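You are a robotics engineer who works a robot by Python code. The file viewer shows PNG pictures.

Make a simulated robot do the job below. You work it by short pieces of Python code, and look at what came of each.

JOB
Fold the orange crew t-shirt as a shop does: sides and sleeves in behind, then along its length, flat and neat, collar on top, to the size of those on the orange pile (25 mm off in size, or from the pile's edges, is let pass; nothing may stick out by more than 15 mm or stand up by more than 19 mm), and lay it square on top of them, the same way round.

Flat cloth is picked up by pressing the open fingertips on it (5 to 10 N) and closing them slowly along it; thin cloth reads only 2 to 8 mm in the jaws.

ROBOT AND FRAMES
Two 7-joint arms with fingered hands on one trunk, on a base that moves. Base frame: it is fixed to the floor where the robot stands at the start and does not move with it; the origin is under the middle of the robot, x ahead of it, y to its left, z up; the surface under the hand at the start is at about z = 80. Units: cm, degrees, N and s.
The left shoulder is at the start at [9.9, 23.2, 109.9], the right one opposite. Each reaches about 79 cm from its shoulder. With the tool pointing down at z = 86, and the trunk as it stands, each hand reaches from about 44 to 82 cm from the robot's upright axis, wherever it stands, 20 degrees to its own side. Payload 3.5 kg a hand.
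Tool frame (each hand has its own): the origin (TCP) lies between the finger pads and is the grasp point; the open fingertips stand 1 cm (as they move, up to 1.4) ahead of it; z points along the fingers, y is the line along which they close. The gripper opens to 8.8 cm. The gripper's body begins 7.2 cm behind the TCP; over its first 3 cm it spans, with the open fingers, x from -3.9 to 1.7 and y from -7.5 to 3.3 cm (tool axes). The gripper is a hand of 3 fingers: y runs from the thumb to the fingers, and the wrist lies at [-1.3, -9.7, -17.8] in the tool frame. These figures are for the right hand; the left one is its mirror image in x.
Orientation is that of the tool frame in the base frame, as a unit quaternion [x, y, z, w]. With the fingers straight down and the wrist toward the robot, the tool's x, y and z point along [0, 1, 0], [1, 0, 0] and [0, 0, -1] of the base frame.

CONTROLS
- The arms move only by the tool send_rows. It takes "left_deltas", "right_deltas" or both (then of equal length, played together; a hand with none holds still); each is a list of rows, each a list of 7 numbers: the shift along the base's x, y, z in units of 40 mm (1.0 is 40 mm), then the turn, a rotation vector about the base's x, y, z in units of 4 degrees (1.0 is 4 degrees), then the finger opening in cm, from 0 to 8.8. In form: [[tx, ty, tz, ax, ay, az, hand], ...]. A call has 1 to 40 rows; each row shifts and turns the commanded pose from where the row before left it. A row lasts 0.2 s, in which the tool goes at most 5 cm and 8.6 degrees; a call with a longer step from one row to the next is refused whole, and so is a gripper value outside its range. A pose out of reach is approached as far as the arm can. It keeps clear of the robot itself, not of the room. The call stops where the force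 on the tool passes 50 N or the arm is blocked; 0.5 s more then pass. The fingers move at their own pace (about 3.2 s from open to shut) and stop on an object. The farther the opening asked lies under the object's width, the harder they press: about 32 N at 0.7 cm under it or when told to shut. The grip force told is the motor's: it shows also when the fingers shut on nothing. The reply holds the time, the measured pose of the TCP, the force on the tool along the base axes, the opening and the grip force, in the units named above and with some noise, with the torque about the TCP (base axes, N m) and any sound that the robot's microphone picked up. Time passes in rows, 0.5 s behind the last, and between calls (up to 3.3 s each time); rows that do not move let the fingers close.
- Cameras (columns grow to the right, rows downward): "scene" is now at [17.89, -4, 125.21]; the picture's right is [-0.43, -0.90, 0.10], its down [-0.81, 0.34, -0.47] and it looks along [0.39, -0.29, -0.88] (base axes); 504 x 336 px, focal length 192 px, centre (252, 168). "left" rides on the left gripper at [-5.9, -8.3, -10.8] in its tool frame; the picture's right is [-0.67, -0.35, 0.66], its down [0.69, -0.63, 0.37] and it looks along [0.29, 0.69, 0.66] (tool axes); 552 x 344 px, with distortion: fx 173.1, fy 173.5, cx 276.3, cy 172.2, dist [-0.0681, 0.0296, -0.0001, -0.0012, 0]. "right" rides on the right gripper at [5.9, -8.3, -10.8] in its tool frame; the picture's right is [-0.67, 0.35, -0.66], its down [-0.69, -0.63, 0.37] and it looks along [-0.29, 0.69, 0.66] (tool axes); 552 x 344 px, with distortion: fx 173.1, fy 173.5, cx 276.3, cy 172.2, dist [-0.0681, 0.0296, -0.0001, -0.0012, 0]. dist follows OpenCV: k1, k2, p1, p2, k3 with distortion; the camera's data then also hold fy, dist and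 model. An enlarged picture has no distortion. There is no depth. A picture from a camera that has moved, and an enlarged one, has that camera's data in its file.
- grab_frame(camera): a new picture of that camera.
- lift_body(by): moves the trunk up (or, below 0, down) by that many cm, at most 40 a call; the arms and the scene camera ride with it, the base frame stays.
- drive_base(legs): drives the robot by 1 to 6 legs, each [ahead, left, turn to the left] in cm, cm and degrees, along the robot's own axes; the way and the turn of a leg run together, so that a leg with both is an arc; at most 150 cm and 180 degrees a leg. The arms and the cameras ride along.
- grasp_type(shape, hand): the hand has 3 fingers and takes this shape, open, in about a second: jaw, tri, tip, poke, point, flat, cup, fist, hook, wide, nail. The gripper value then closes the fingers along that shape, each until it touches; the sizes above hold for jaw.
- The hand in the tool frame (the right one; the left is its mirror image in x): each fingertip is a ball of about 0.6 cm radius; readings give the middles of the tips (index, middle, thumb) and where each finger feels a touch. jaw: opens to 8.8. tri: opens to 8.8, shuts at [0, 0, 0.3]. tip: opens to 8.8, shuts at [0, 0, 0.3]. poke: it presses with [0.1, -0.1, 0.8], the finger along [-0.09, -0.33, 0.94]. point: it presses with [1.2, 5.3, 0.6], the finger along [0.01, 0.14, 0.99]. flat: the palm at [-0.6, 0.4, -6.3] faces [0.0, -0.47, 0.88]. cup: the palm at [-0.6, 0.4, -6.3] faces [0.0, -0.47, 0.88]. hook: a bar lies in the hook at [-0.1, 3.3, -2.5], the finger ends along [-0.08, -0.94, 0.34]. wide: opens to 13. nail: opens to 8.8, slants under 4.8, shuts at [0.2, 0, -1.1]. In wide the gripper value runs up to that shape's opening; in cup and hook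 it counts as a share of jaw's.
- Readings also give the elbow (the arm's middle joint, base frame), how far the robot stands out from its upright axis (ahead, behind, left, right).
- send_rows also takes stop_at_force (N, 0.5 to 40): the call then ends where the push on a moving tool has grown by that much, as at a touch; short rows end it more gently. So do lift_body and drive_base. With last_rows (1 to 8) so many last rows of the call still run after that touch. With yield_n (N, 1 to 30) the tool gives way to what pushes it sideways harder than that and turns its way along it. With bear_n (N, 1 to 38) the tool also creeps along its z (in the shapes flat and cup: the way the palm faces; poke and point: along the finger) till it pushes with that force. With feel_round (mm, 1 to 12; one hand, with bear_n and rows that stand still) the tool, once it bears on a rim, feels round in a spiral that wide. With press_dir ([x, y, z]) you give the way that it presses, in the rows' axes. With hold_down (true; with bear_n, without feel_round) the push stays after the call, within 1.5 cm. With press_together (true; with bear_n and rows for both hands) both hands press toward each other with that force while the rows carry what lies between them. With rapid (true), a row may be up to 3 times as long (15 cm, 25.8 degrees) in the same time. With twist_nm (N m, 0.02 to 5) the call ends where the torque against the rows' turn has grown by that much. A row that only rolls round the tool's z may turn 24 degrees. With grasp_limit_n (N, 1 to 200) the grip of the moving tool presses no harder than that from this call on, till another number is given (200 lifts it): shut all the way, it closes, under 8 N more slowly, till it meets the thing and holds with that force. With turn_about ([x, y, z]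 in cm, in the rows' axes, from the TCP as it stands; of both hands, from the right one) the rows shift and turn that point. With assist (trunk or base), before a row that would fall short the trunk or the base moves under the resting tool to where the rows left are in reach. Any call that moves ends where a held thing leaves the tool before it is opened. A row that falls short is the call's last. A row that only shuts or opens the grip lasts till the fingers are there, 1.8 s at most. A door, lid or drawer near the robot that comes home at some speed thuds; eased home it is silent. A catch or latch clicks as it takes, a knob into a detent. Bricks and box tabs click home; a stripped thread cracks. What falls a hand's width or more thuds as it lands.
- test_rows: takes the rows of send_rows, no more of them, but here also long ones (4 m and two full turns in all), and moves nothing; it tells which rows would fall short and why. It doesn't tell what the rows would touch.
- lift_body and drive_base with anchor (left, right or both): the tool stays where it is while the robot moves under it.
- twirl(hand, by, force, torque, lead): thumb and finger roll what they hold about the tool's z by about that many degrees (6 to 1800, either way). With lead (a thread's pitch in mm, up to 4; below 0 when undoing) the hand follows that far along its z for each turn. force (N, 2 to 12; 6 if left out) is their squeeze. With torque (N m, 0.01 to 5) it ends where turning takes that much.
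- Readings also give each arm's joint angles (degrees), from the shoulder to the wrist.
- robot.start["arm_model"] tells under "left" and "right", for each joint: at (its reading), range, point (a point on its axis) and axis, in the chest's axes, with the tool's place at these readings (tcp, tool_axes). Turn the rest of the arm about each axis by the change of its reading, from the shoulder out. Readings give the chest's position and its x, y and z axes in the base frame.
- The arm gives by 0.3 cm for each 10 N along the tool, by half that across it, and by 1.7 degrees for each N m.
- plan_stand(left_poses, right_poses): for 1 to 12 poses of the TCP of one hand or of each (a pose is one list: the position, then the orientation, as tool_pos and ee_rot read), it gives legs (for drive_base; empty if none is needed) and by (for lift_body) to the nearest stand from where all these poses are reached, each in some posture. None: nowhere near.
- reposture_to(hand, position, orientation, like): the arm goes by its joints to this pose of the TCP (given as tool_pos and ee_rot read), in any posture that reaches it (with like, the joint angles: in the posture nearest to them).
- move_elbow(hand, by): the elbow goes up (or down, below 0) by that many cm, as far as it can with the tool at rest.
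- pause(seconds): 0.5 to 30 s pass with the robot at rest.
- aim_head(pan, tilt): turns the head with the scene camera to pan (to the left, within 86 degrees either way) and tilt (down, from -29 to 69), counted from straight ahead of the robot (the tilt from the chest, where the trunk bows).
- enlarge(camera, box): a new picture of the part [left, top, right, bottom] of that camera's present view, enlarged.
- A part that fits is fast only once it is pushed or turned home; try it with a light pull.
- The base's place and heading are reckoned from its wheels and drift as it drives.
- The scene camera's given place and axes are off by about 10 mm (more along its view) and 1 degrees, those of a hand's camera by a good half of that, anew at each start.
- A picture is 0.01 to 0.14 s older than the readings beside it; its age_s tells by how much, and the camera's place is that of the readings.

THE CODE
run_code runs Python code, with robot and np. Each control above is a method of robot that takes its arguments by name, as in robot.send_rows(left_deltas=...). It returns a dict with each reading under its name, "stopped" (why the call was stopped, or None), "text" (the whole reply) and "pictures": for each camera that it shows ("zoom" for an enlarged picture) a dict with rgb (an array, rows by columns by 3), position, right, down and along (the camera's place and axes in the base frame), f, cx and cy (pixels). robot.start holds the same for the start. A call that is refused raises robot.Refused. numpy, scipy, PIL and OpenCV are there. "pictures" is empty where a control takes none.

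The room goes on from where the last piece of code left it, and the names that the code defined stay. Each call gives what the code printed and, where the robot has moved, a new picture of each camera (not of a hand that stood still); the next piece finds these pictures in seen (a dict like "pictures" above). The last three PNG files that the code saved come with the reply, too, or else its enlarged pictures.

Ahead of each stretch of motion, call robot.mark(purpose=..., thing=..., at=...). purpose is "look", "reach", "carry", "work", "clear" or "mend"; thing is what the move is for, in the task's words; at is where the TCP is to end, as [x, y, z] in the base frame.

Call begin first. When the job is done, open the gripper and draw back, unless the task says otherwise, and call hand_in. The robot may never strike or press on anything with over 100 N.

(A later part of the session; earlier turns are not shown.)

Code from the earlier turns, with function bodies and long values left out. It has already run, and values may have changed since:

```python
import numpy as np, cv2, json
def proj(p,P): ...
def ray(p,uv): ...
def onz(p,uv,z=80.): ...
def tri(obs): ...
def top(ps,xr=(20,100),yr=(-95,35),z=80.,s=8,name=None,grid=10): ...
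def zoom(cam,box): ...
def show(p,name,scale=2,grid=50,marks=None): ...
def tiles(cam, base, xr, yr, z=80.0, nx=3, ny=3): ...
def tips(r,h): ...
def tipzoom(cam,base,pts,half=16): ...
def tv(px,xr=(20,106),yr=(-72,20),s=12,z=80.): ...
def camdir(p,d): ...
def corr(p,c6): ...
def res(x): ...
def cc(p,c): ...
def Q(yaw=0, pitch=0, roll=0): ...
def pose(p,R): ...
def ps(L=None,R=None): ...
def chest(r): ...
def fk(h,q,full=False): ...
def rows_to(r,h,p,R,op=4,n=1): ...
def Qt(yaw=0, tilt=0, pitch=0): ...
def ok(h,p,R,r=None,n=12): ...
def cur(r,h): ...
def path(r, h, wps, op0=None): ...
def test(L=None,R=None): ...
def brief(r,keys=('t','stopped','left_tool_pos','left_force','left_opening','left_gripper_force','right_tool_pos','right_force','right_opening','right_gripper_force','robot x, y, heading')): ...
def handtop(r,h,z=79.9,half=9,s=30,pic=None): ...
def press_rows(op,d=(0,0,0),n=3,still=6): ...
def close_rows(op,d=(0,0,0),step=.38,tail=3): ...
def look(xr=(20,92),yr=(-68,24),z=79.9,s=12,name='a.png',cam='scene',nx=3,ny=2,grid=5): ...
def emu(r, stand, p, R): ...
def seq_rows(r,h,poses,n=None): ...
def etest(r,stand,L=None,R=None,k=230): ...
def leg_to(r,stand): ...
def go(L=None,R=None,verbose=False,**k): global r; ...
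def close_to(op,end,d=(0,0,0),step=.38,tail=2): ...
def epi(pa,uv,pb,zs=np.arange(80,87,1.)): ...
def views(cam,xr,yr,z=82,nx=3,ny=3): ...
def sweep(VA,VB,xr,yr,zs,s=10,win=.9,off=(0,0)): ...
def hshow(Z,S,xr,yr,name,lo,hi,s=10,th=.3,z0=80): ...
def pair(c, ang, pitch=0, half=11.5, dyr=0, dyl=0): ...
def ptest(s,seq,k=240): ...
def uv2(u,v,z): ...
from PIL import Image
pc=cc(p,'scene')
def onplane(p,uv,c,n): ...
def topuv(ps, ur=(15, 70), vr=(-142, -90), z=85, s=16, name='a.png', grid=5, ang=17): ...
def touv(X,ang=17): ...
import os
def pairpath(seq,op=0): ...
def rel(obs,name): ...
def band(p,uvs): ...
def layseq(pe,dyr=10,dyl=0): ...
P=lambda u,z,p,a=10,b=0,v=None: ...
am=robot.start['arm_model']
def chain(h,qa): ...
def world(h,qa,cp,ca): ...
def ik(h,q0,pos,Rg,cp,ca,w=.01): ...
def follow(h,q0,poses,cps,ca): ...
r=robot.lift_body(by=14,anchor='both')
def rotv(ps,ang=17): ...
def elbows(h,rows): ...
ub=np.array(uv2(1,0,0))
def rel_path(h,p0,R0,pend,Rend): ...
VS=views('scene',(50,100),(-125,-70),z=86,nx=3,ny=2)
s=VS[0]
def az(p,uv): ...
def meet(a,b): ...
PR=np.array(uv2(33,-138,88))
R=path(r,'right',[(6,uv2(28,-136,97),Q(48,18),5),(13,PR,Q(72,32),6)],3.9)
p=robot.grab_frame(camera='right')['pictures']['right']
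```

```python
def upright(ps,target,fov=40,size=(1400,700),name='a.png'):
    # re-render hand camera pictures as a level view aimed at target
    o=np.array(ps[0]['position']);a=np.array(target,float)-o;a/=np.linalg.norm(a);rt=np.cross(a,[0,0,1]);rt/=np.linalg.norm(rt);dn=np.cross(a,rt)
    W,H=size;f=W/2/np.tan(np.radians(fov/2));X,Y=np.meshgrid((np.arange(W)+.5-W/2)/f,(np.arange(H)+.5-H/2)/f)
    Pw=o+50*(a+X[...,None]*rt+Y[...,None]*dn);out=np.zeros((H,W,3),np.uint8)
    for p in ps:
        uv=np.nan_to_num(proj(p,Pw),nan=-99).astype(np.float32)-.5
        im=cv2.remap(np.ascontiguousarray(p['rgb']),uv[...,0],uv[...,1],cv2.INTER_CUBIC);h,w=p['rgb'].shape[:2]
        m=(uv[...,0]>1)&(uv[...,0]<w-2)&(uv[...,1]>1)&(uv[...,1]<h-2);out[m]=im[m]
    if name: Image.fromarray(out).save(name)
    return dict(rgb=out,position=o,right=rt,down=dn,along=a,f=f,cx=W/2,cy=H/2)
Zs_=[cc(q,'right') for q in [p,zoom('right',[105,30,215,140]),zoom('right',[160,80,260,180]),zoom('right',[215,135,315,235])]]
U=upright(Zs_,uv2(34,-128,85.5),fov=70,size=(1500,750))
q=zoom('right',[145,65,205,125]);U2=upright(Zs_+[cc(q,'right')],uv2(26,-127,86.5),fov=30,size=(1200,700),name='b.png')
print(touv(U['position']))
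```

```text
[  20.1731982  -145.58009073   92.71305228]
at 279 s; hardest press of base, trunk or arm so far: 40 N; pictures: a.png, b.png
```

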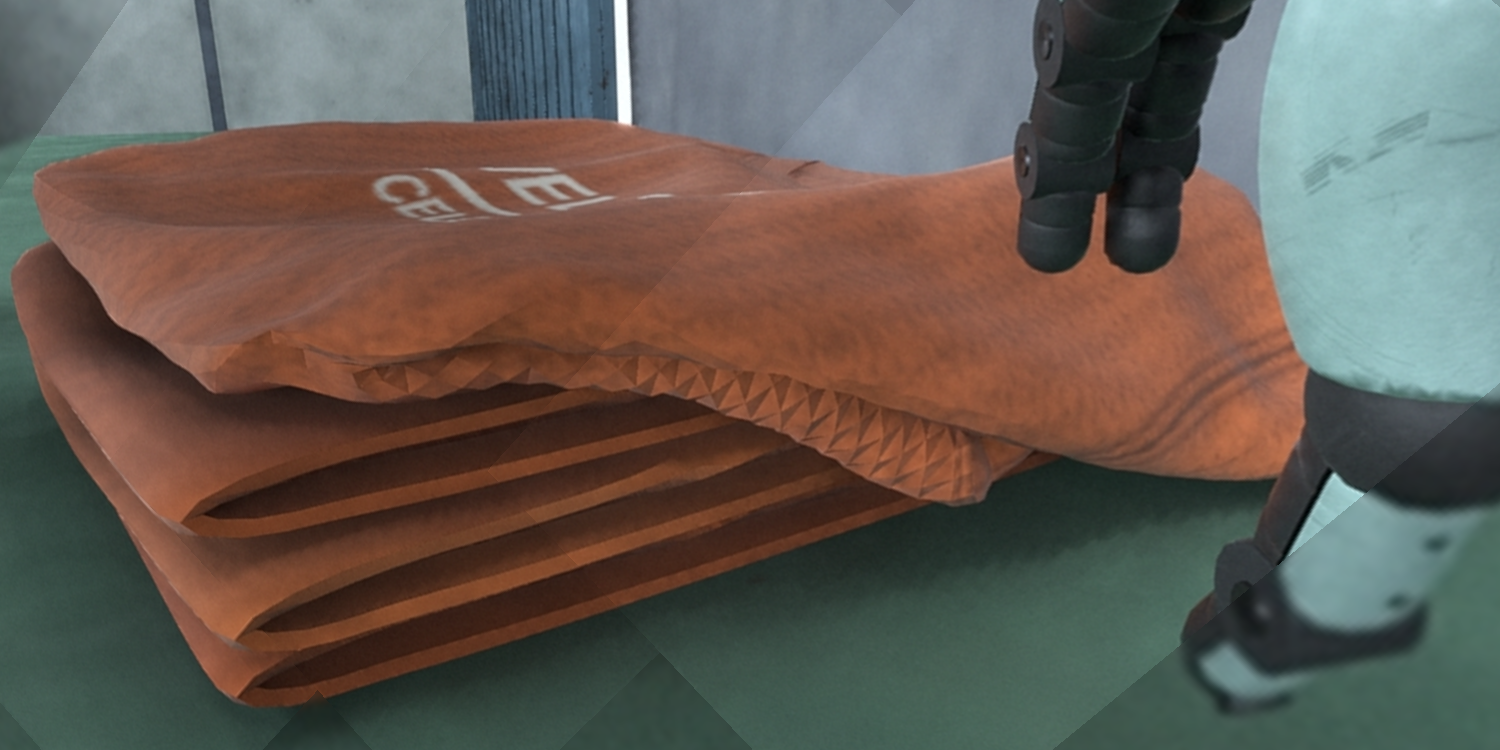

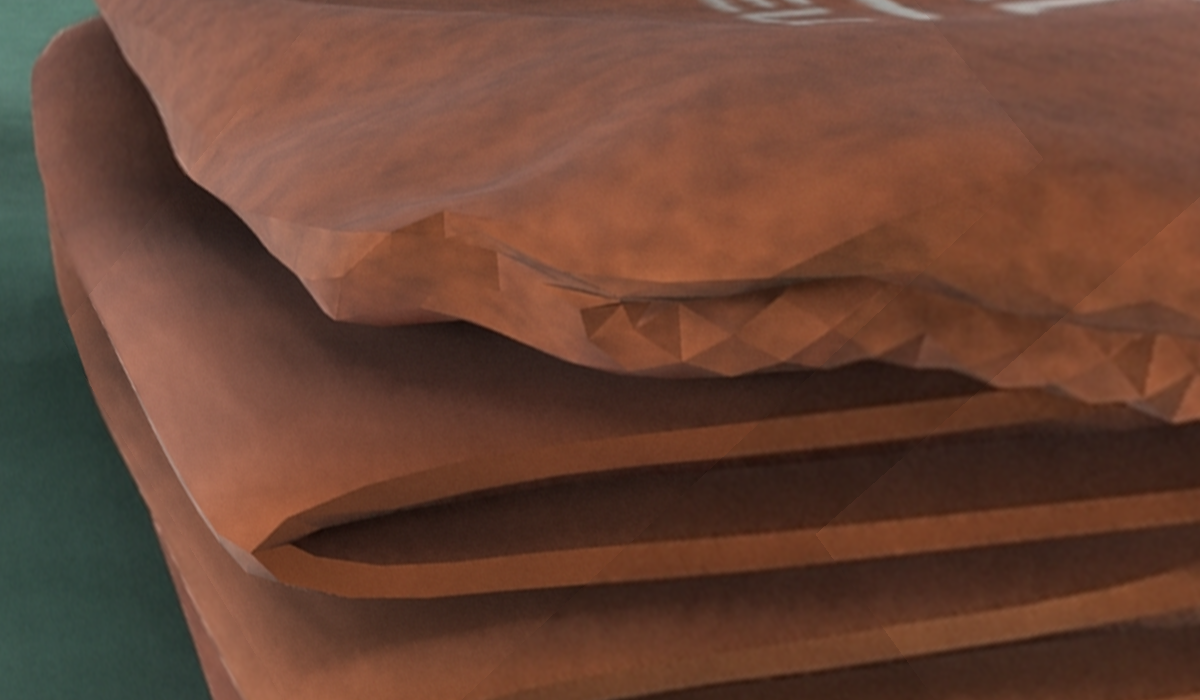

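```python
for nm,pos,h in [('R',uv2(53.5,-125,88),'right'),('R56',uv2(56,-126,88),'right'),('L',uv2(52,-101.5,87.5),'left'),('L56',uv2(56,-102,87.5),'left')]:
    for pit in (0,10,20):
        rows=seq_rows(r,h,[(np.array(pos),Q(17 if h=='right' else 10,pit))])
        t=robot.test_rows(**{h+'_deltas':rows})['text'].split('\n')[0];print(nm,pit,t[:330])
for u in (53,56):
  for pit in (0,10):
    o=robot.plan_stand(left_poses=[[*uv2(u-1,-101.5,87.5),*Q(12,pit).as_quat()]],right_poses=[[*uv2(u,-125.5,88),*Q(15,pit).as_quat()]]);print(u,pit,o['text'] if isinstance(o,dict) else o)
for h in('left','right'):
    best=0
    for e in range(2,30,2):
        qa=list(am[h]['at']);qa[3]=e;pts,_=chain(h,qa);best=max(best,np.linalg.norm(pts[5]-pts[1]))
    print(h,best)
```

```text
R 0 right hand would fall short: row 39, 40 (row 39: the arm is stretched; short by 0.6 cm and 1.0 degrees; the last pose is in reach with the trunk moved by -10.0 cm; with assist the robot looks for a place from which the rows are in reach)
R 10 every row is in reach
R 20 every row is in reach
R56 0 right hand would fall short: row 34, 35, 36, 37, 38, 39, 40 (row 34: the arm is stretched; short by 0.3 cm and 1.0 degrees; the last pose is in reach with the trunk moved by -15.0 cm; with assist the robot looks for a place from which the rows are in reach)
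R56 10 right hand would fall short: row 39, 40 (row 39: the arm is stretched; short by 0.6 cm and 1.0 degrees; the last pose is in reach with the trunk moved by -10.0 cm; with assist the robot looks for a place from which the rows are in reach)
R56 20 every row is in reach
L 0 every row is in reach
L 10 every row is in reach
L 20 every row is in reach
L56 0 left hand would fall short: row 39, 40 (row 39: the arm is stretched; short by 0.6 cm and 0.0 degrees; the last pose is in reach with the trunk moved by -15.0 cm; with assist the robot looks for a place from which the rows are in reach)
L56 10 every row is in reach
L56 20 every row is in reach
53 0 legs: []
by: -20.0
53 10 legs: []
by: -20.0
56 0 legs: []
by: -20.0
56 10 legs: []
by: -20.0
left 58.99180684512271
right 58.976991096618775
at 279 s; hardest press of base, trunk or arm so far: 40 N; pictures: scene
```

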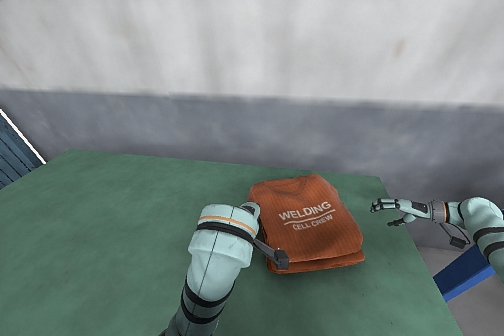

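```python
HL=np.array(uv2(45,-101.5,106));HR=np.array(uv2(46,-125,106))
for seed in ([70,55,-55,60,105,-80,90],[100,60,-60,70,100,-90,100],[90,30,-110,70,60,-110,150],[118,53,-70,119,115,-113,129]):
    qa,e=ik('left',np.array(seed,float),HL,Q(12,10),r['chest position'],r['chest axes']);print(qa.round(0),round(e,2),world('left',qa,r['chest position'],r['chest axes'])[0][3].round(1))
print(r['right_joint angles'])
R=path(r,'right',[(5,uv2(36,-136,97),Q(55,25),5.5),(13,HR,Q(17,10),5.5)],6);test(None,R);elbows('right',R)
```

```text
[  92.   32.  -68.   84.   76. -101.  110.] 0.03 [ 45.8 -60.4 119.8]
[ 97.  33. -76.  84.  78. -96. 112.] 0.02 [ 45.7 -60.4 122.3]
[103.  34. -84.  85.  81. -90. 113.] 0.03 [ 45.4 -60.8 124.9]
[101.  34. -81.  85.  80. -92. 113.] 0.03 [ 45.5 -60.6 124.1]
[43.1, 46.9, -11.0, 39.8, 147.1, -98.2, -64.3]
every row is in reach
right fingertips at the last pose, as now bent (base frame): [[83.9, -104.5, 106.4], [84.2, -105.8, 106.4], [77.2, -107.0, 105.2]]
right lowest elbow [  39.2 -132.3  103.1] lowest wrist [  66.9 -138.9   99. ]
at 279 s; hardest press of base, trunk or arm so far: 40 N; pictures: scene
```

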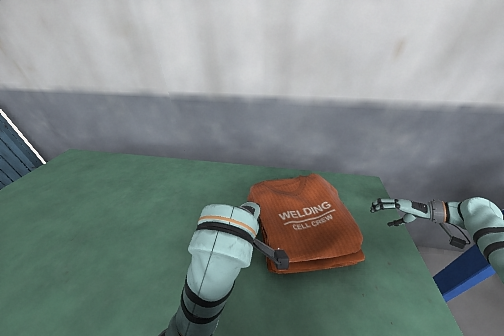

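```python
q0=np.array(r['left_joint angles']);q1=np.array([92,32,-68,84,76,-101,110.])
W=[world('left',q0+(q1-q0)*s,r['chest position'],r['chest axes'])[0] for s in np.linspace(0,1,6)]
print([w[3].round(0).tolist() for w in W],[w[7].round(0).tolist() for w in W])
if min(w[3][2] for w in W)>91 and min(w[7][2] for w in W)>95:
    robot.mark(purpose='mend',thing='shoulders of the orange t-shirt',at=list(map(float,HR)))
    go(None,R)
    robot.mark(purpose='mend',thing='shoulders of the orange t-shirt',at=list(map(float,HL)))
    r=robot.reposture_to(hand='left',position=list(map(float,HL)),orientation=list(map(float,Q(12,10).as_quat())),like=list(map(float,q1)));brief(r)
    print(r['left_elbow'],r['right_elbow'],r['left_joint angles'],r['right_joint angles'])
```

```text
[[30.0, -73.0, 92.0], [35.0, -70.0, 95.0], [40.0, -67.0, 100.0], [43.0, -65.0, 106.0], [45.0, -62.0, 112.0], [46.0, -60.0, 120.0]] [[51.0, -83.0, 101.0], [54.0, -89.0, 101.0], [56.0, -92.0, 100.0], [61.0, -92.0, 99.0], [66.0, -89.0, 101.0], [73.0, -84.0, 106.0]]
t: 282.5 | stopped: None | left_tool_pos: [51.75, -83.46, 100.8] | left_force: [-0.2, -0.3, -0.7] | left_opening: 3.89 | left_gripper_force: 0.1 | right_tool_pos: [80.62, -106.02, 106.12] | right_force: [-0.1, -1.1, -1.0] | right_opening: 5.52 | right_gripper_force: 0.1 | robot x, y, heading: [12.12, -90.68, 5.1]
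t: 284.9 | stopped: None | left_tool_pos: [72.64, -83.89, 105.98] | left_force: [-0.8, -0.1, -2.0] | left_opening: 3.9 | left_gripper_force: 0.1 | right_tool_pos: [80.57, -106.03, 106.08] | right_force: [0.5, -1.4, -0.1] | right_opening: 5.52 | right_gripper_force: 0.1 | robot x, y, heading: [12.12, -90.67, 5.1]
[45.9, -60.2, 119.5] [46.8, -128.4, 114.9] [91.7, 31.8, -66.9, 85.8, 76.0, -103.7, 111.2] [72.0, 52.2, -43.8, 81.8, 77.3, -75.9, 51.0]
at 285 s; hardest press of base, trunk or arm so far: 40 N; pictures: scene, right, left
```

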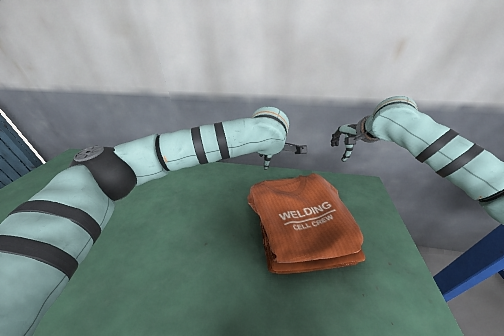

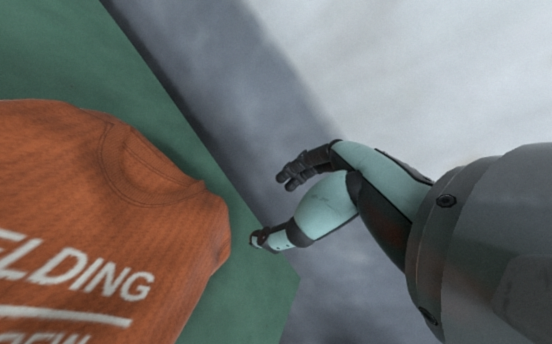

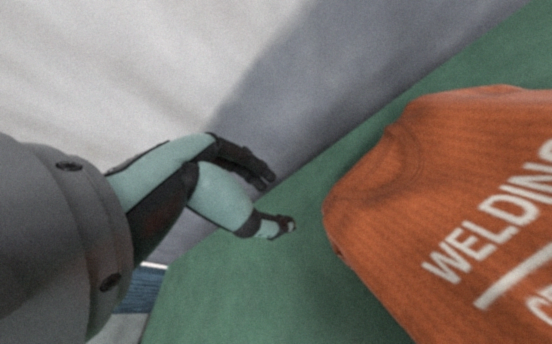

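```python
VS1=views('scene',(50,100),(-125,-70),z=86,nx=3,ny=2);VR1=views('right',(68,98),(-112,-76),z=86,nx=2,ny=2);VL1=views('left',(68,98),(-112,-70),z=86,nx=2,ny=2)
robot.mark(purpose='mend',thing='shoulders of the orange t-shirt',at=list(map(float,HR-[0,0,11])))
r=robot.lift_body(by=-11);print(r['text'])
VS2=views('scene',(50,100),(-125,-70),z=86,nx=3,ny=2);VR2=views('right',(68,98),(-112,-76),z=86,nx=2,ny=2);VL2=views('left',(68,98),(-112,-70),z=86,nx=2,ny=2)
ur=(38,63);vr=(-135,-93);zs=np.arange(82,92,.15)
Za,Sa=sweep(rotv(VS1),rotv(VR1),ur,vr,zs);hshow(Za,Sa,ur,vr,'tmp.png',84,92);A_=np.array(Image.open('tmp.png'))
Zb,Sb=sweep(rotv(VL1),rotv(VR1),ur,vr,zs);hshow(Zb,Sb,ur,vr,'tmp.png',84,92);B_=np.array(Image.open('tmp.png'))
Image.fromarray(np.vstack([A_,B_])).save('a.png')
ims=[]
for V_ in (VL1,VR1):
    topuv(V_,ur=ur,vr=vr,z=87,s=20,name='tmp.png');ims.append(np.array(Image.open('tmp.png')))
os.remove('tmp.png');Image.fromarray(np.vstack(ims)).save('b.png')
```

```text
t: 286.8
left_tool_pos: [72.54, -83.92, 95.19]
left_ee_rot: [0.627, 0.774, 0.068, 0.055]
left_force: [0.7, 1.0, -0.6]
left_moment: [0.17, -0.09, -0.07]
left_opening: 3.9
left_gripper_force: 0.1
left_shape: jaw
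left_fingertips: [[-0.37, 2.63, 0.33], [0.84, 2.57, 0.38], [0.03, -2.6, 0.27]]
left_joint angles: [92.2, 32.9, -54.9, 97.4, 79.3, -123.6, 119.8]
left_elbow: [50.0, -59.2, 103.6]
right_tool_pos: [80.41, -105.97, 95.27]
right_ee_rot: [0.592, 0.801, 0.072, 0.05]
right_force: [-0.4, 0.2, -1.3]
right_moment: [0.14, -0.23, 0.0]
right_opening: 5.52
right_gripper_force: 0.0
right_shape: jaw
right_fingertips: [[0.5, 3.34, 0.27], [-0.89, 3.43, 0.34], [-0.04, -3.46, 0.26]]
right_joint angles: [74.3, 58.7, -36.7, 95.3, 79.1, -84.5, 59.3]
right_elbow: [49.6, -130.4, 101.8]
trunk travel left (down, up): [-14.5, 31.0]
robot x, y, heading: [12.12, -90.67, 5.1]
stands out: [72.0, 26.0, 34.0, 50.0]
chest position: [17.13, -90.62, 106.13]
chest axes: [[0.9634, 0.0873, -0.2533], [-0.09, 0.9959, 0.0008], [0.2523, 0.0221, 0.9674]]
head pan, tilt: [4.1, 31.9]
hardest press of base, trunk or arm so far: 40 N
stops so far: 2
at 287 s; hardest press of base, trunk or arm so far: 40 N; pictures: scene, right, left, a.png, b.png
```

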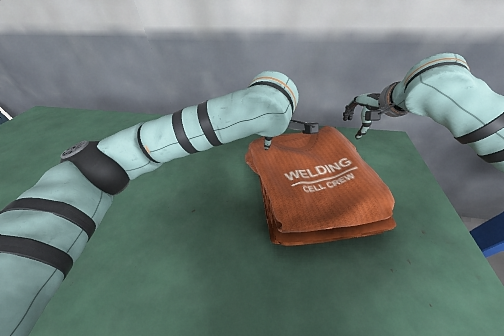

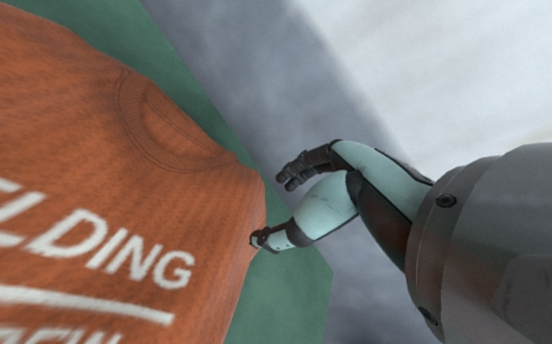

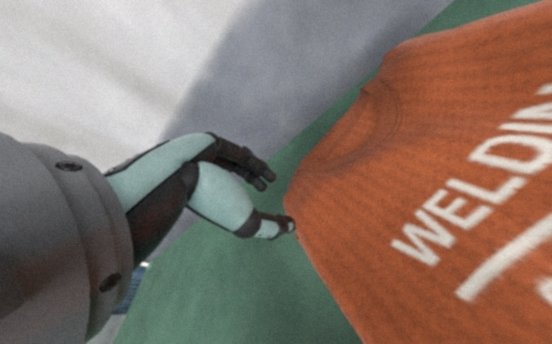

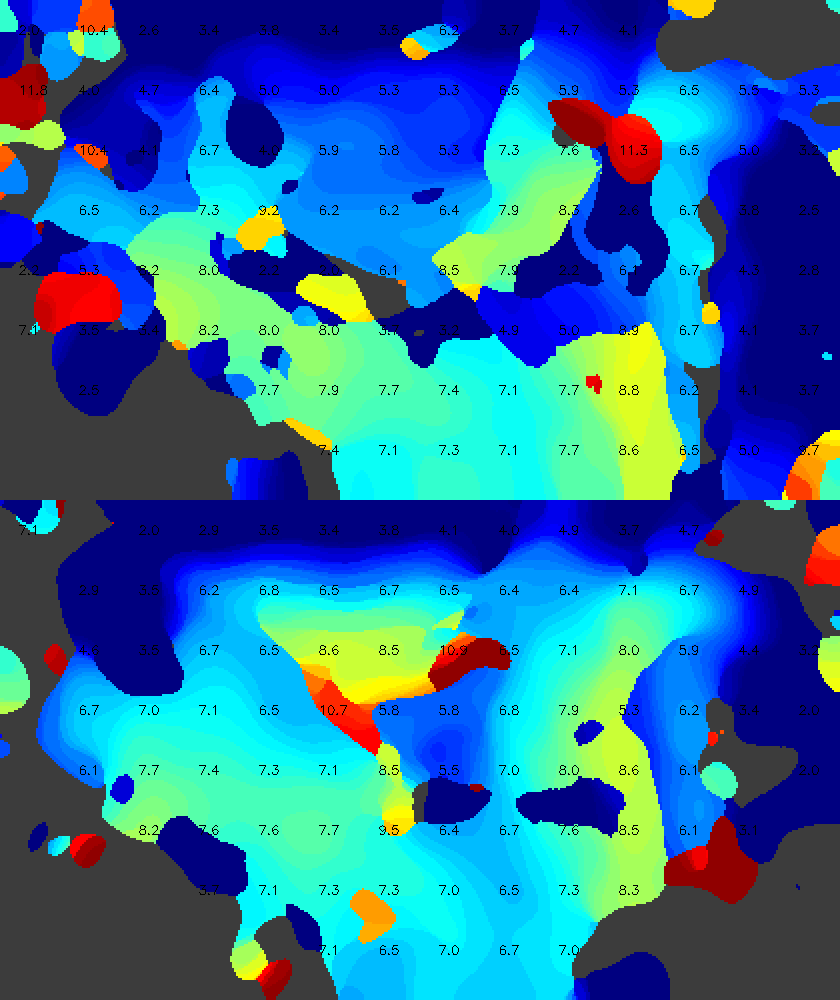

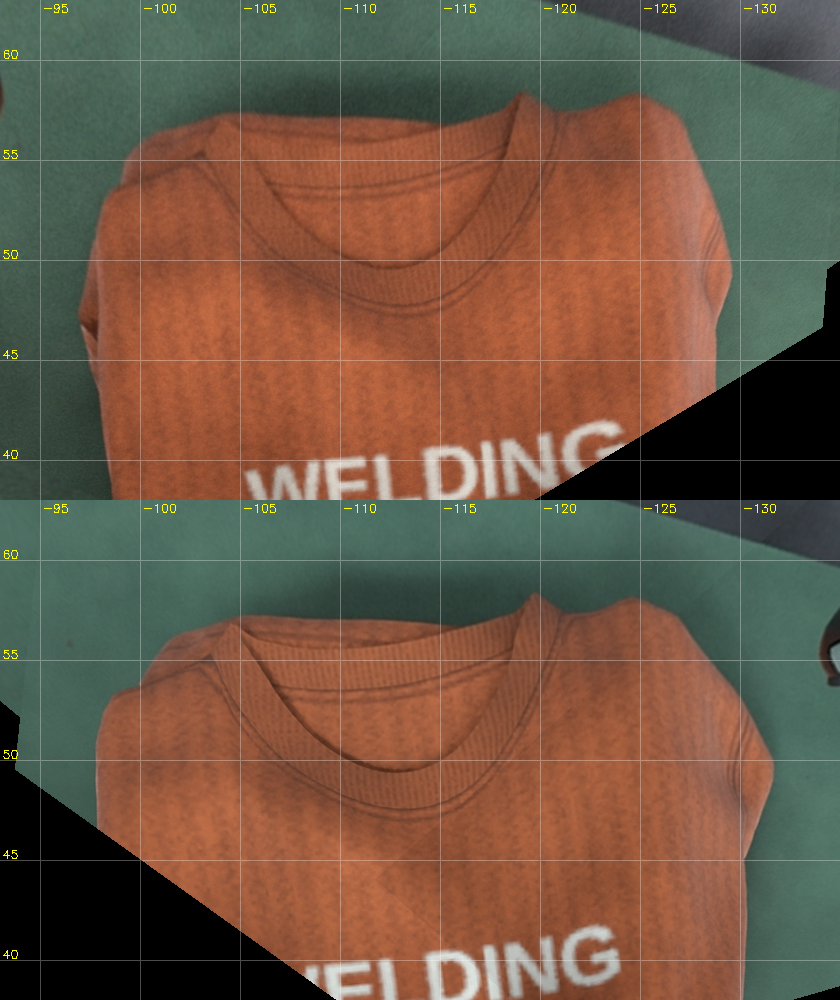

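```python
GL=np.array(uv2(50.8,-101.4,87.35));GR=np.array(uv2(53.6,-124.0,88.1))
L=path(r,'left',[(7,GL+[0,0,2.2],Q(15,-3),4.6),(11,GL,Q(15,-3),4.6)],3.9)
R=path(r,'right',[(7,GR+[0,0,2.2],Q(17,-3),4.6),(11,GR,Q(17,-3),4.6)],5.5)
robot.mark(purpose='mend',thing='shoulders of the orange t-shirt',at=list(map(float,GR)))
ok=go(L+[[0,0,0,0,0,0,4.6]]*2,R+[[0,0,0,0,0,0,4.6]]*2)
print(r['left_mean force'],r['right_mean force'],r['left_elbow'],r['right_elbow']) if ok else None
if ok:
    a=zoom('left',[200,130,360,280]);b=zoom('right',[190,130,350,280])
    Image.fromarray(np.hstack([a['rgb'],b['rgb']])).save('a.png')
```

```text
t: 289.7 | stopped: None | left_tool_pos: [78.35, -82.12, 87.36] | left_force: [-0.9, -1.6, 4.8] | left_opening: 4.54 | left_gripper_force: 0.1 | right_tool_pos: [87.63, -102.9, 87.89] | right_force: [-1.5, -1.5, 1.7] | right_opening: 4.58 | right_gripper_force: 0.1 | robot x, y, heading: [12.12, -90.67, 5.1]
[-0.52, -1.6, 4.67] [-1.75, -0.95, 1.42] [50.2, -62.1, 101.0] [54.2, -119.8, 101.6]
at 290 s; hardest press of base, trunk or arm so far: 40 N; pictures: scene, right, left, a.png
```

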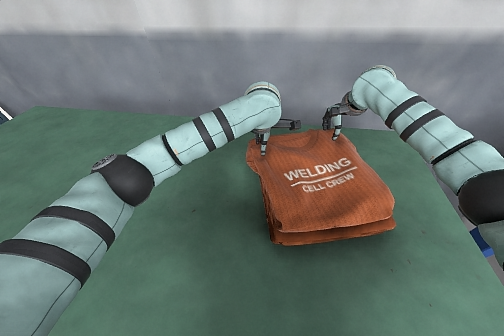

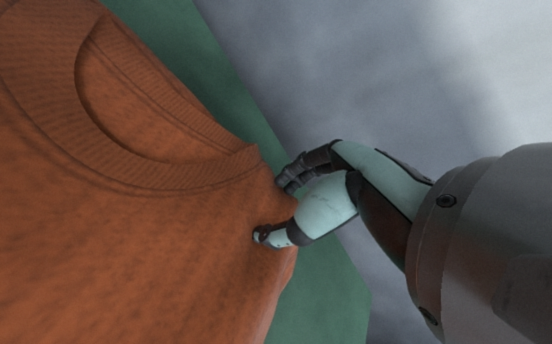

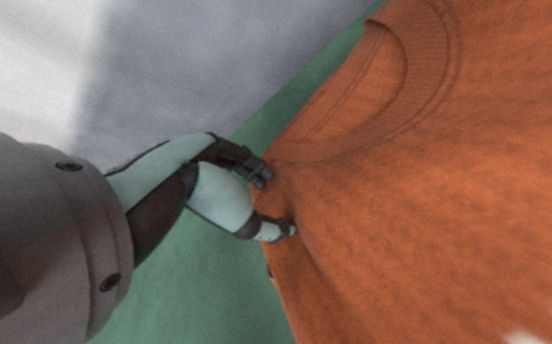

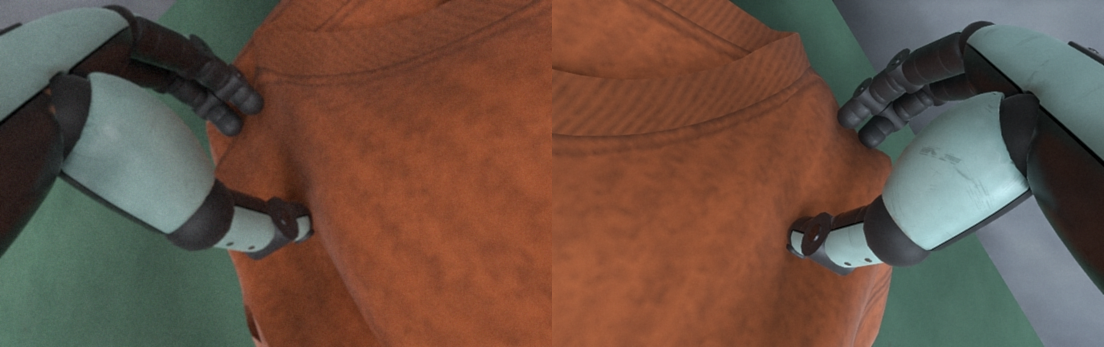

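```python
C=close_to(4.6,0,step=.35,tail=3)
L=[list(w) for w in C];R=[list(w) for w in C]
L[0][2]=.06;L[1][2]=.04;R[0][2]=.02
go(L,R,grasp_limit_n=12);print(r['left_fingertips'],r['right_fingertips'])
a=zoom('left',[200,130,360,280]);b=zoom('right',[190,130,350,280]);A_=np.hstack([a['rgb'],b['rgb']])
Image.fromarray(A_).save('a.png')
```

```text
t: 295.1 | stopped: stopped in row 17 (left hand): the held thing left the tool; the commanded pose is now the measured one | left_tool_pos: [78.33, -82.06, 87.51] | left_force: [-0.3, -1.1, -0.1] | left_opening: 0.03 | left_gripper_force: 0.0 | right_tool_pos: [87.7, -102.91, 87.94] | right_force: [-1.1, -1.4, 1.0] | right_opening: 0.91 | right_gripper_force: 11.4 | robot x, y, heading: [12.12, -90.68, 5.1]
[[-0.49, 0.55, 0.31], [0.98, 0.41, 0.32], [0.09, -0.2, 0.19]] [[0.53, 0.86, 0.2], [-0.85, 0.93, 0.11], [0.12, -0.52, 0.07]]
at 295 s; hardest press of base, trunk or arm so far: 40 N; pictures: scene, right, left, a.png
```

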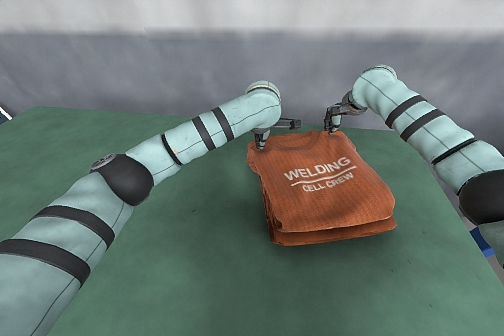

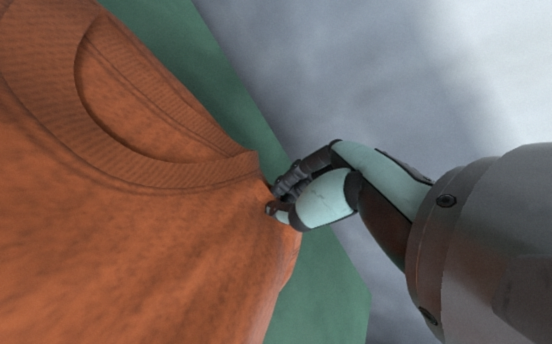

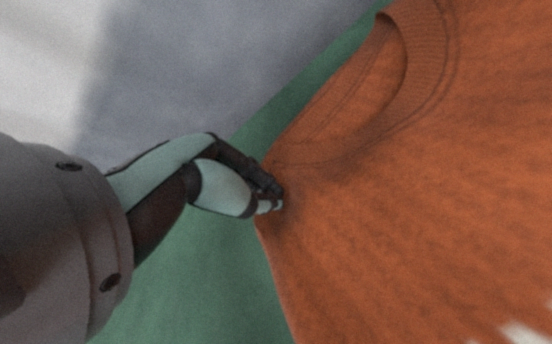

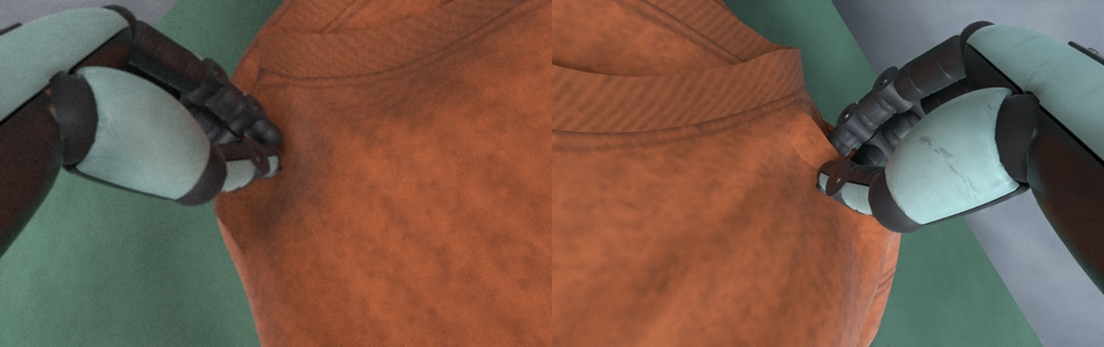

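```python
pl,Rl=cur(r,'left');GL=np.array(uv2(50.2,-101.6,87.3))
L=path(r,'left',[(2,pl+[0,0,1.5],Rl,0.8),(6,(pl+GL)/2+[0,0,1.9],Rl,3.6),(10,GL+[0,0,1.5],Q(15,-3),5.8),(14,GL,Q(15,-3),5.8)],0)+[[0,0,0,0,0,0,5.8]]*2
robot.mark(purpose='mend',thing='left shoulder of the orange t-shirt',at=list(map(float,GL)))
go(L,None);print(r['left_fingertips'],r['left_mean force'])
a=zoom('left',[200,130,360,280]);Image.fromarray(a['rgb']).save('a.png')
```

```text
t: 299.0 | stopped: None | left_tool_pos: [77.76, -82.48, 87.39] | left_force: [0.5, -0.3, 1.8] | left_opening: 5.76 | left_gripper_force: 0.1 | right_tool_pos: [87.69, -102.9, 87.93] | right_force: [-0.9, -1.5, 0.8] | right_opening: 0.91 | right_gripper_force: 12.1 | robot x, y, heading: [12.12, -90.67, 5.1]
[[-0.48, 3.52, 0.27], [0.92, 3.45, 0.35], [0.08, -3.61, 0.34]] [0.31, -0.36, 2.15]
at 299 s; hardest press of base, trunk or arm so far: 40 N; pictures: scene, left, a.png
```

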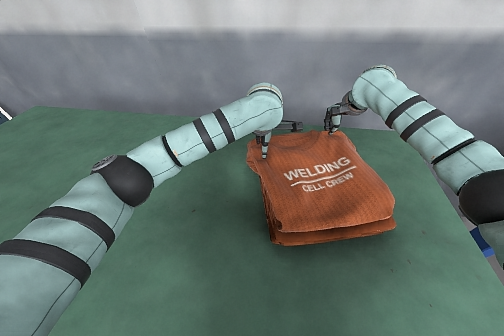

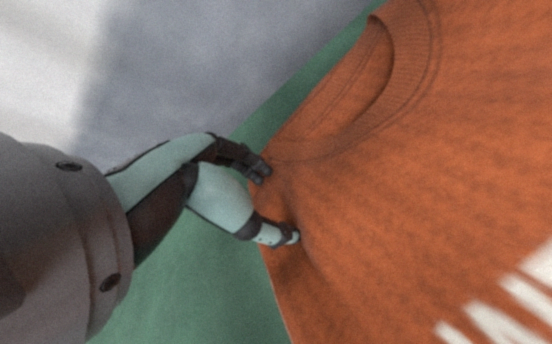

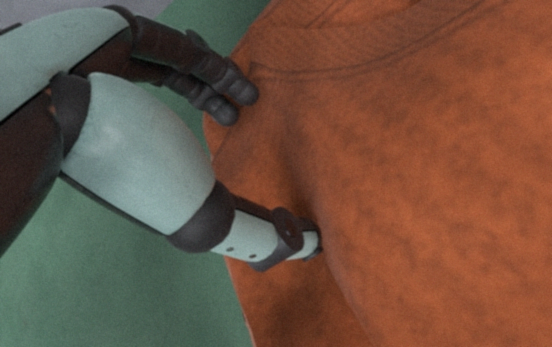

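```python
L=[[0,0,-.04,0,0,0,5.8],[0,0,-.035,0,0,0,5.8]]+close_to(5.8,0,step=.35,tail=3)
go(L,None,grasp_limit_n=12);print(r['left_fingertips'],r['right_fingertips'])
a=zoom('left',[200,130,360,280]);Image.fromarray(a['rgb']).save('a.png')
```

```text
t: 304.9 | stopped: None | left_tool_pos: [77.71, -82.5, 87.28] | left_force: [1.2, -1.0, 4.8] | left_opening: 1.14 | left_gripper_force: 12.0 | right_tool_pos: [87.66, -102.92, 87.96] | right_force: [-0.6, -1.1, 0.7] | right_opening: 0.91 | right_gripper_force: 11.6 | robot x, y, heading: [12.12, -90.68, 5.1]
[[-0.42, 0.86, 0.28], [0.95, 1.18, 0.22], [-0.07, -0.72, 0.09]] [[0.59, 0.84, 0.24], [-0.85, 0.93, 0.11], [0.12, -0.52, 0.07]]
at 305 s; hardest press of base, trunk or arm so far: 40 N; pictures: scene, left, a.png
```

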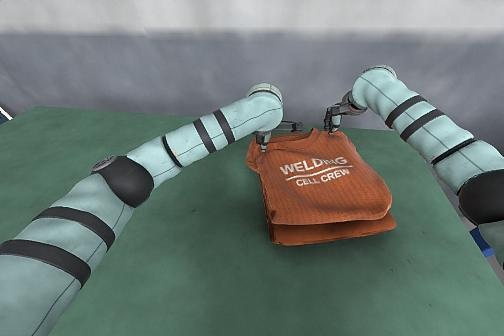

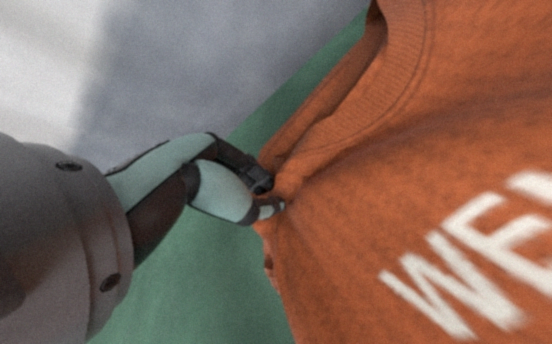

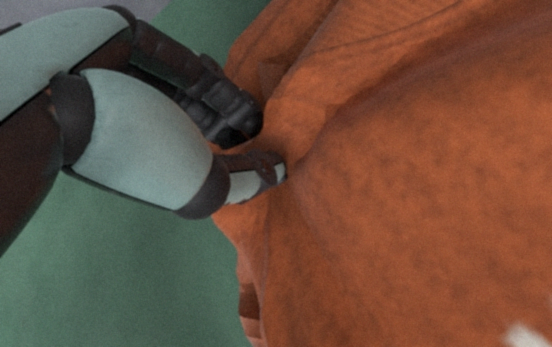

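```python
pl,Rl=cur(r,'left');pr,Rr=cur(r,'right');ul,urr=touv(pl),touv(pr);print(ul,urr)
L=path(r,'left',[(4,uv2(48.7,-101.6,90.5),Rl,0),(11,uv2(40,-101.8,97),Q(15,0),0)],0)
R=path(r,'right',[(4,uv2(52,-124,91.2),Rr,0),(11,uv2(42.5,-124.2,97.6),Q(17,0),0)],0)
robot.mark(purpose='mend',thing='collar half of the orange t-shirt, opened',at=uv2(42.5,-124.2,97.6))
go(L,R,grasp_limit_n=12);print(r['left_elbow'],r['right_elbow'])
q=zoom('scene',[220,90,420,250]);show(q,'a.png',2,0)
```

```text
[  50.19377695 -101.61534754   87.28      ] [  53.73877906 -124.05218912   87.96      ]
t: 307.9 | stopped: None | left_tool_pos: [68.03, -85.64, 96.76] | left_force: [0.7, -0.1, -3.1] | left_opening: 0.78 | left_gripper_force: 12.1 | right_tool_pos: [76.98, -106.39, 97.58] | right_force: [0.6, -0.5, -1.5] | right_opening: 0.91 | right_gripper_force: 11.7 | robot x, y, heading: [12.12, -90.67, 5.1]
[50.4, -60.2, 107.3] [50.1, -130.2, 104.7]
at 308 s; hardest press of base, trunk or arm so far: 40 N; pictures: scene, right, left, a.png
```

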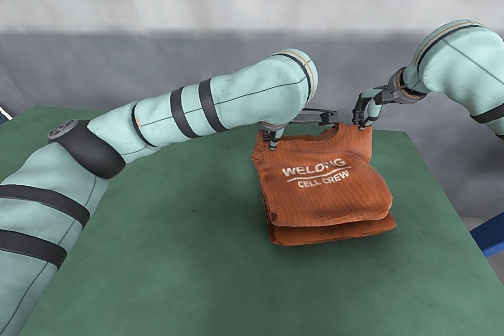

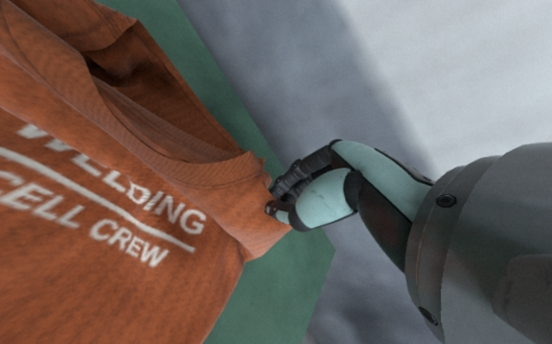

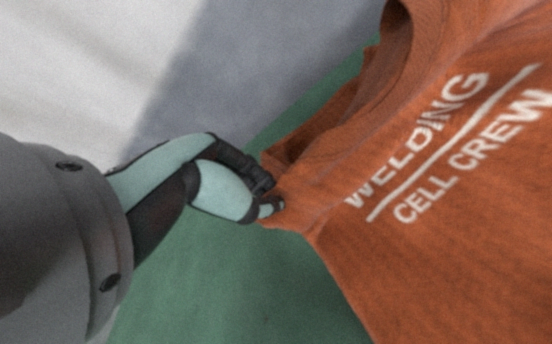

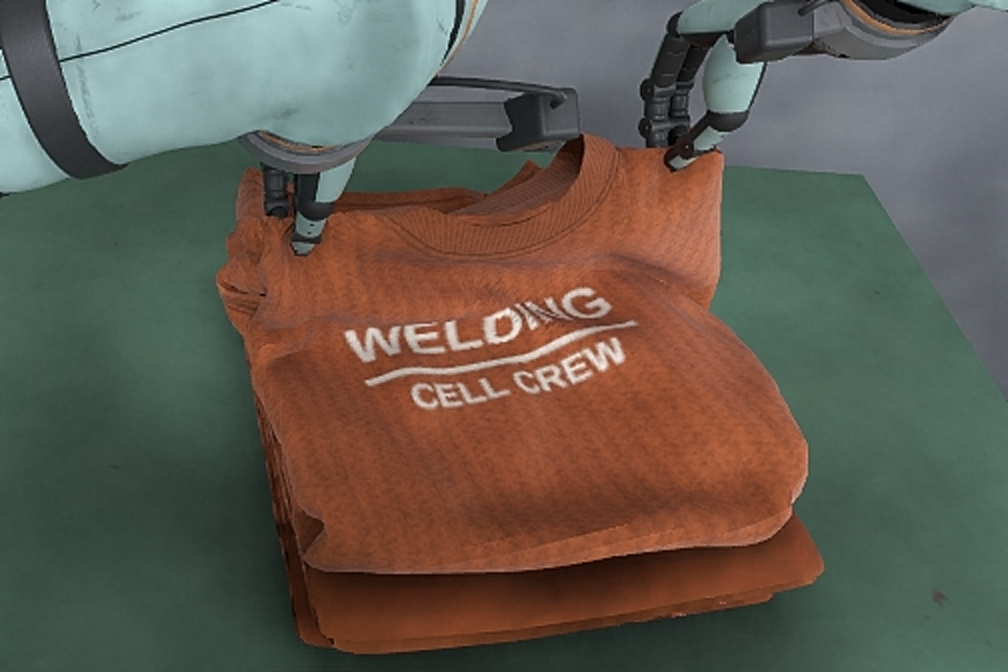

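```python
bx,by,bh=r['robot x, y, heading'];tg=np.array([bx,by])-32*ub[:2]
robot.mark(purpose='mend',thing='collar half of the orange t-shirt, opened',at=uv2(10.5,-124.2,97.6))
r=robot.drive_base(legs=[leg_to(r,(tg[0],tg[1],bh+3))]);brief(r);print(r.get('cut short'),touv(r['left_tool_pos']),touv(r['right_tool_pos']))
q=zoom('scene',[200,60,400,230]);show(q,'a.png',2,0)
```

```text
t: 310.8 | stopped: None | left_tool_pos: [36.71, -92.03, 96.71] | left_force: [0.4, -0.3, -1.3] | left_opening: 0.78 | left_gripper_force: 13.0 | right_tool_pos: [46.73, -112.21, 97.56] | right_force: [-0.6, -1.8, -0.8] | right_opening: 0.9 | right_gripper_force: 11.8 | robot x, y, heading: [-19.01, -100.16, 8.7]
None [  8.19897961 -98.74169197  96.71      ] [  11.88109226 -120.96948643   97.56      ]
at 311 s; hardest press of base, trunk or arm so far: 40 N; pictures: scene, right, left, a.png
```

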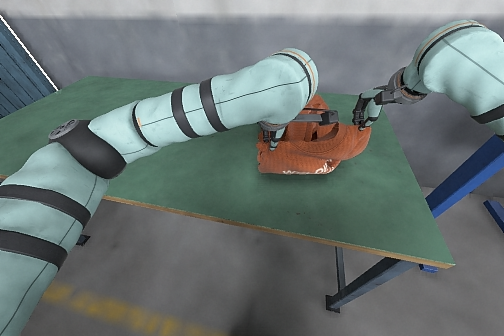

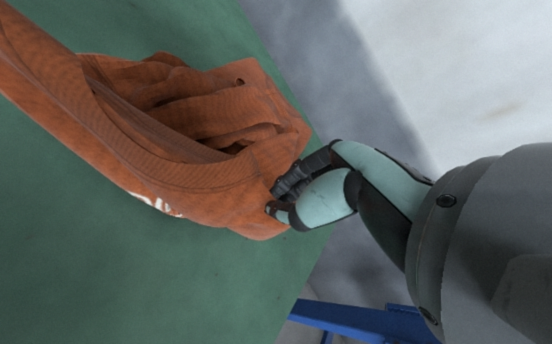

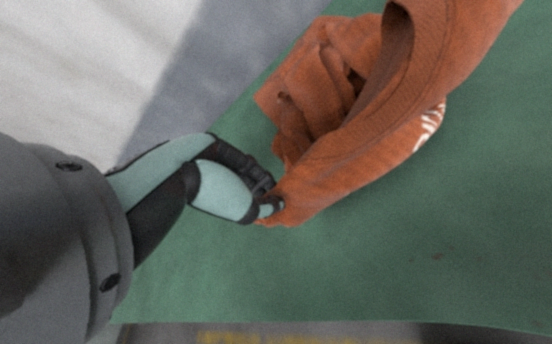

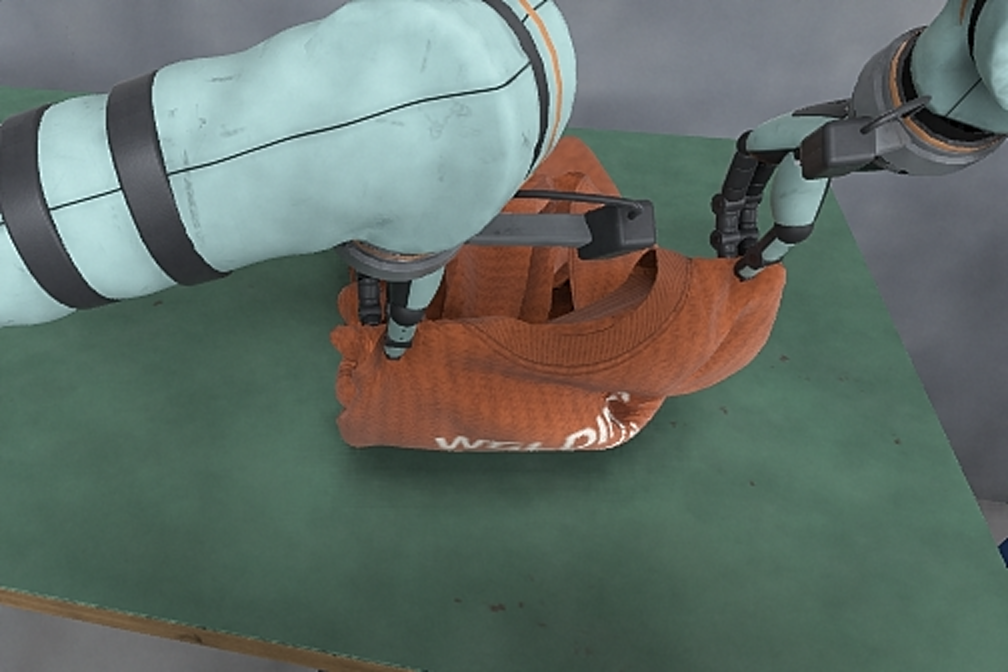

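```python
VR=views('right',(40,98),(-118,-72),z=85,nx=2,ny=2);VL=views('left',(40,98),(-118,-72),z=85,nx=2,ny=2)
upright(VR,uv2(30,-114,85),fov=75,size=(1100,800),name='a.png');upright(VL,uv2(30,-114,85),fov=75,size=(1100,800),name='b.png')
s=cc(robot.grab_frame(camera='scene')['pictures']['scene'],'scene')
print([onz(s,uv,79.8).round(1) for uv in [(110,196),(260,226),(455,265),(390,110)]])
```

```text
[array([ 25.4, -47. ,  79.8]), array([ 25.2, -91.8,  79.8]), array([  25. , -134.6,   79.8]), array([  90.7, -137.5,   79.8])]
at 312 s; hardest press of base, trunk or arm so far: 40 N; pictures: a.png, b.png
```

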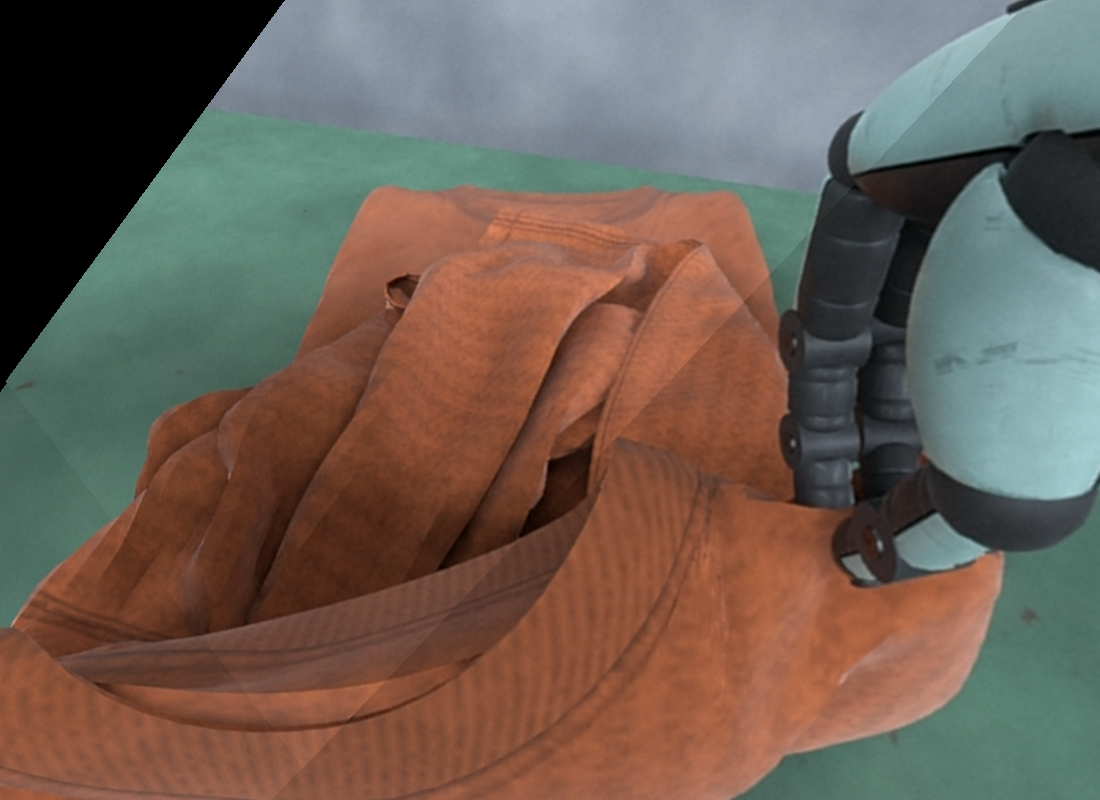

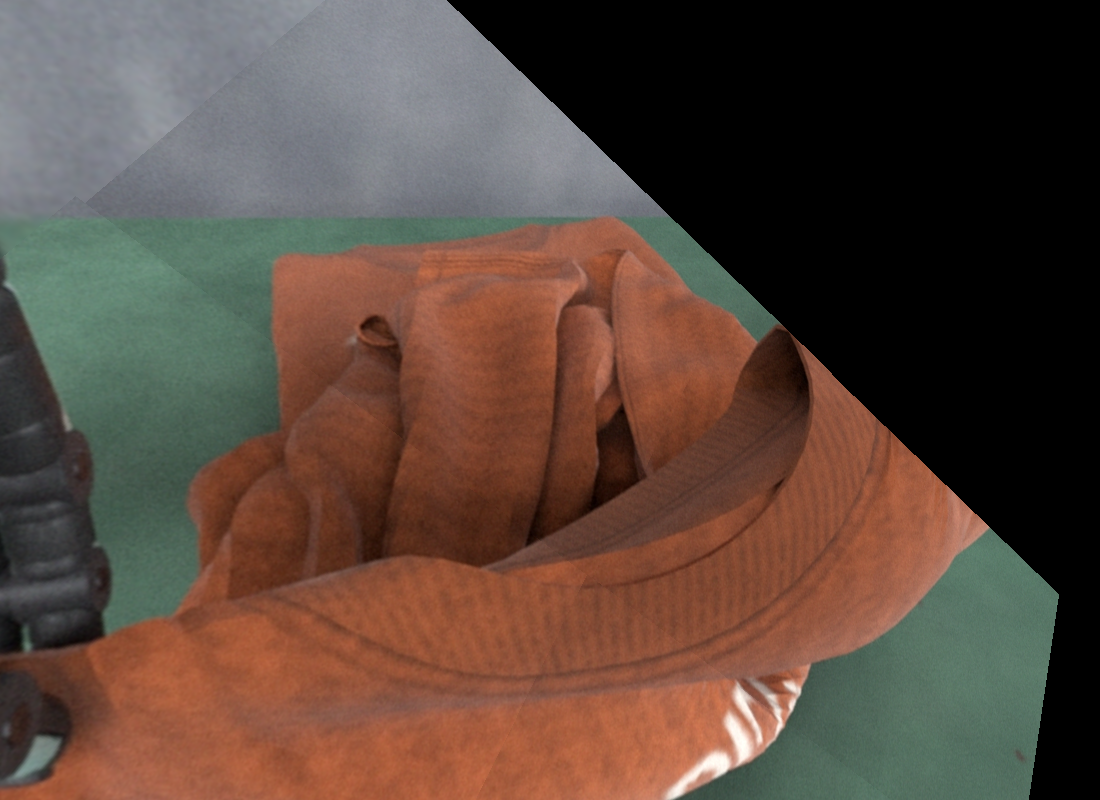

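```python
ims=[]
for V_ in (VL,VR):
    topuv(V_,ur=(15,62),vr=(-135,-92),z=86,s=14,name='tmp.png');ims.append(np.array(Image.open('tmp.png')))
os.remove('tmp.png');Image.fromarray(np.hstack(ims)).save('a.png')
pR=robot.grab_frame(camera='right')['pictures']['right']
q=[cc(x,'right') for x in (pR,zoom('right',[0,0,150,130]),zoom('right',[70,40,220,170]))]
upright(q,uv2(15,-103,91),fov=50,size=(1100,800),name='b.png')
q=zoom('scene',[245,115,315,185]);show(q,'c.png',2,0)
```

```text
at 312 s; hardest press of base, trunk or arm so far: 40 N; pictures: a.png, b.png, c.png
```

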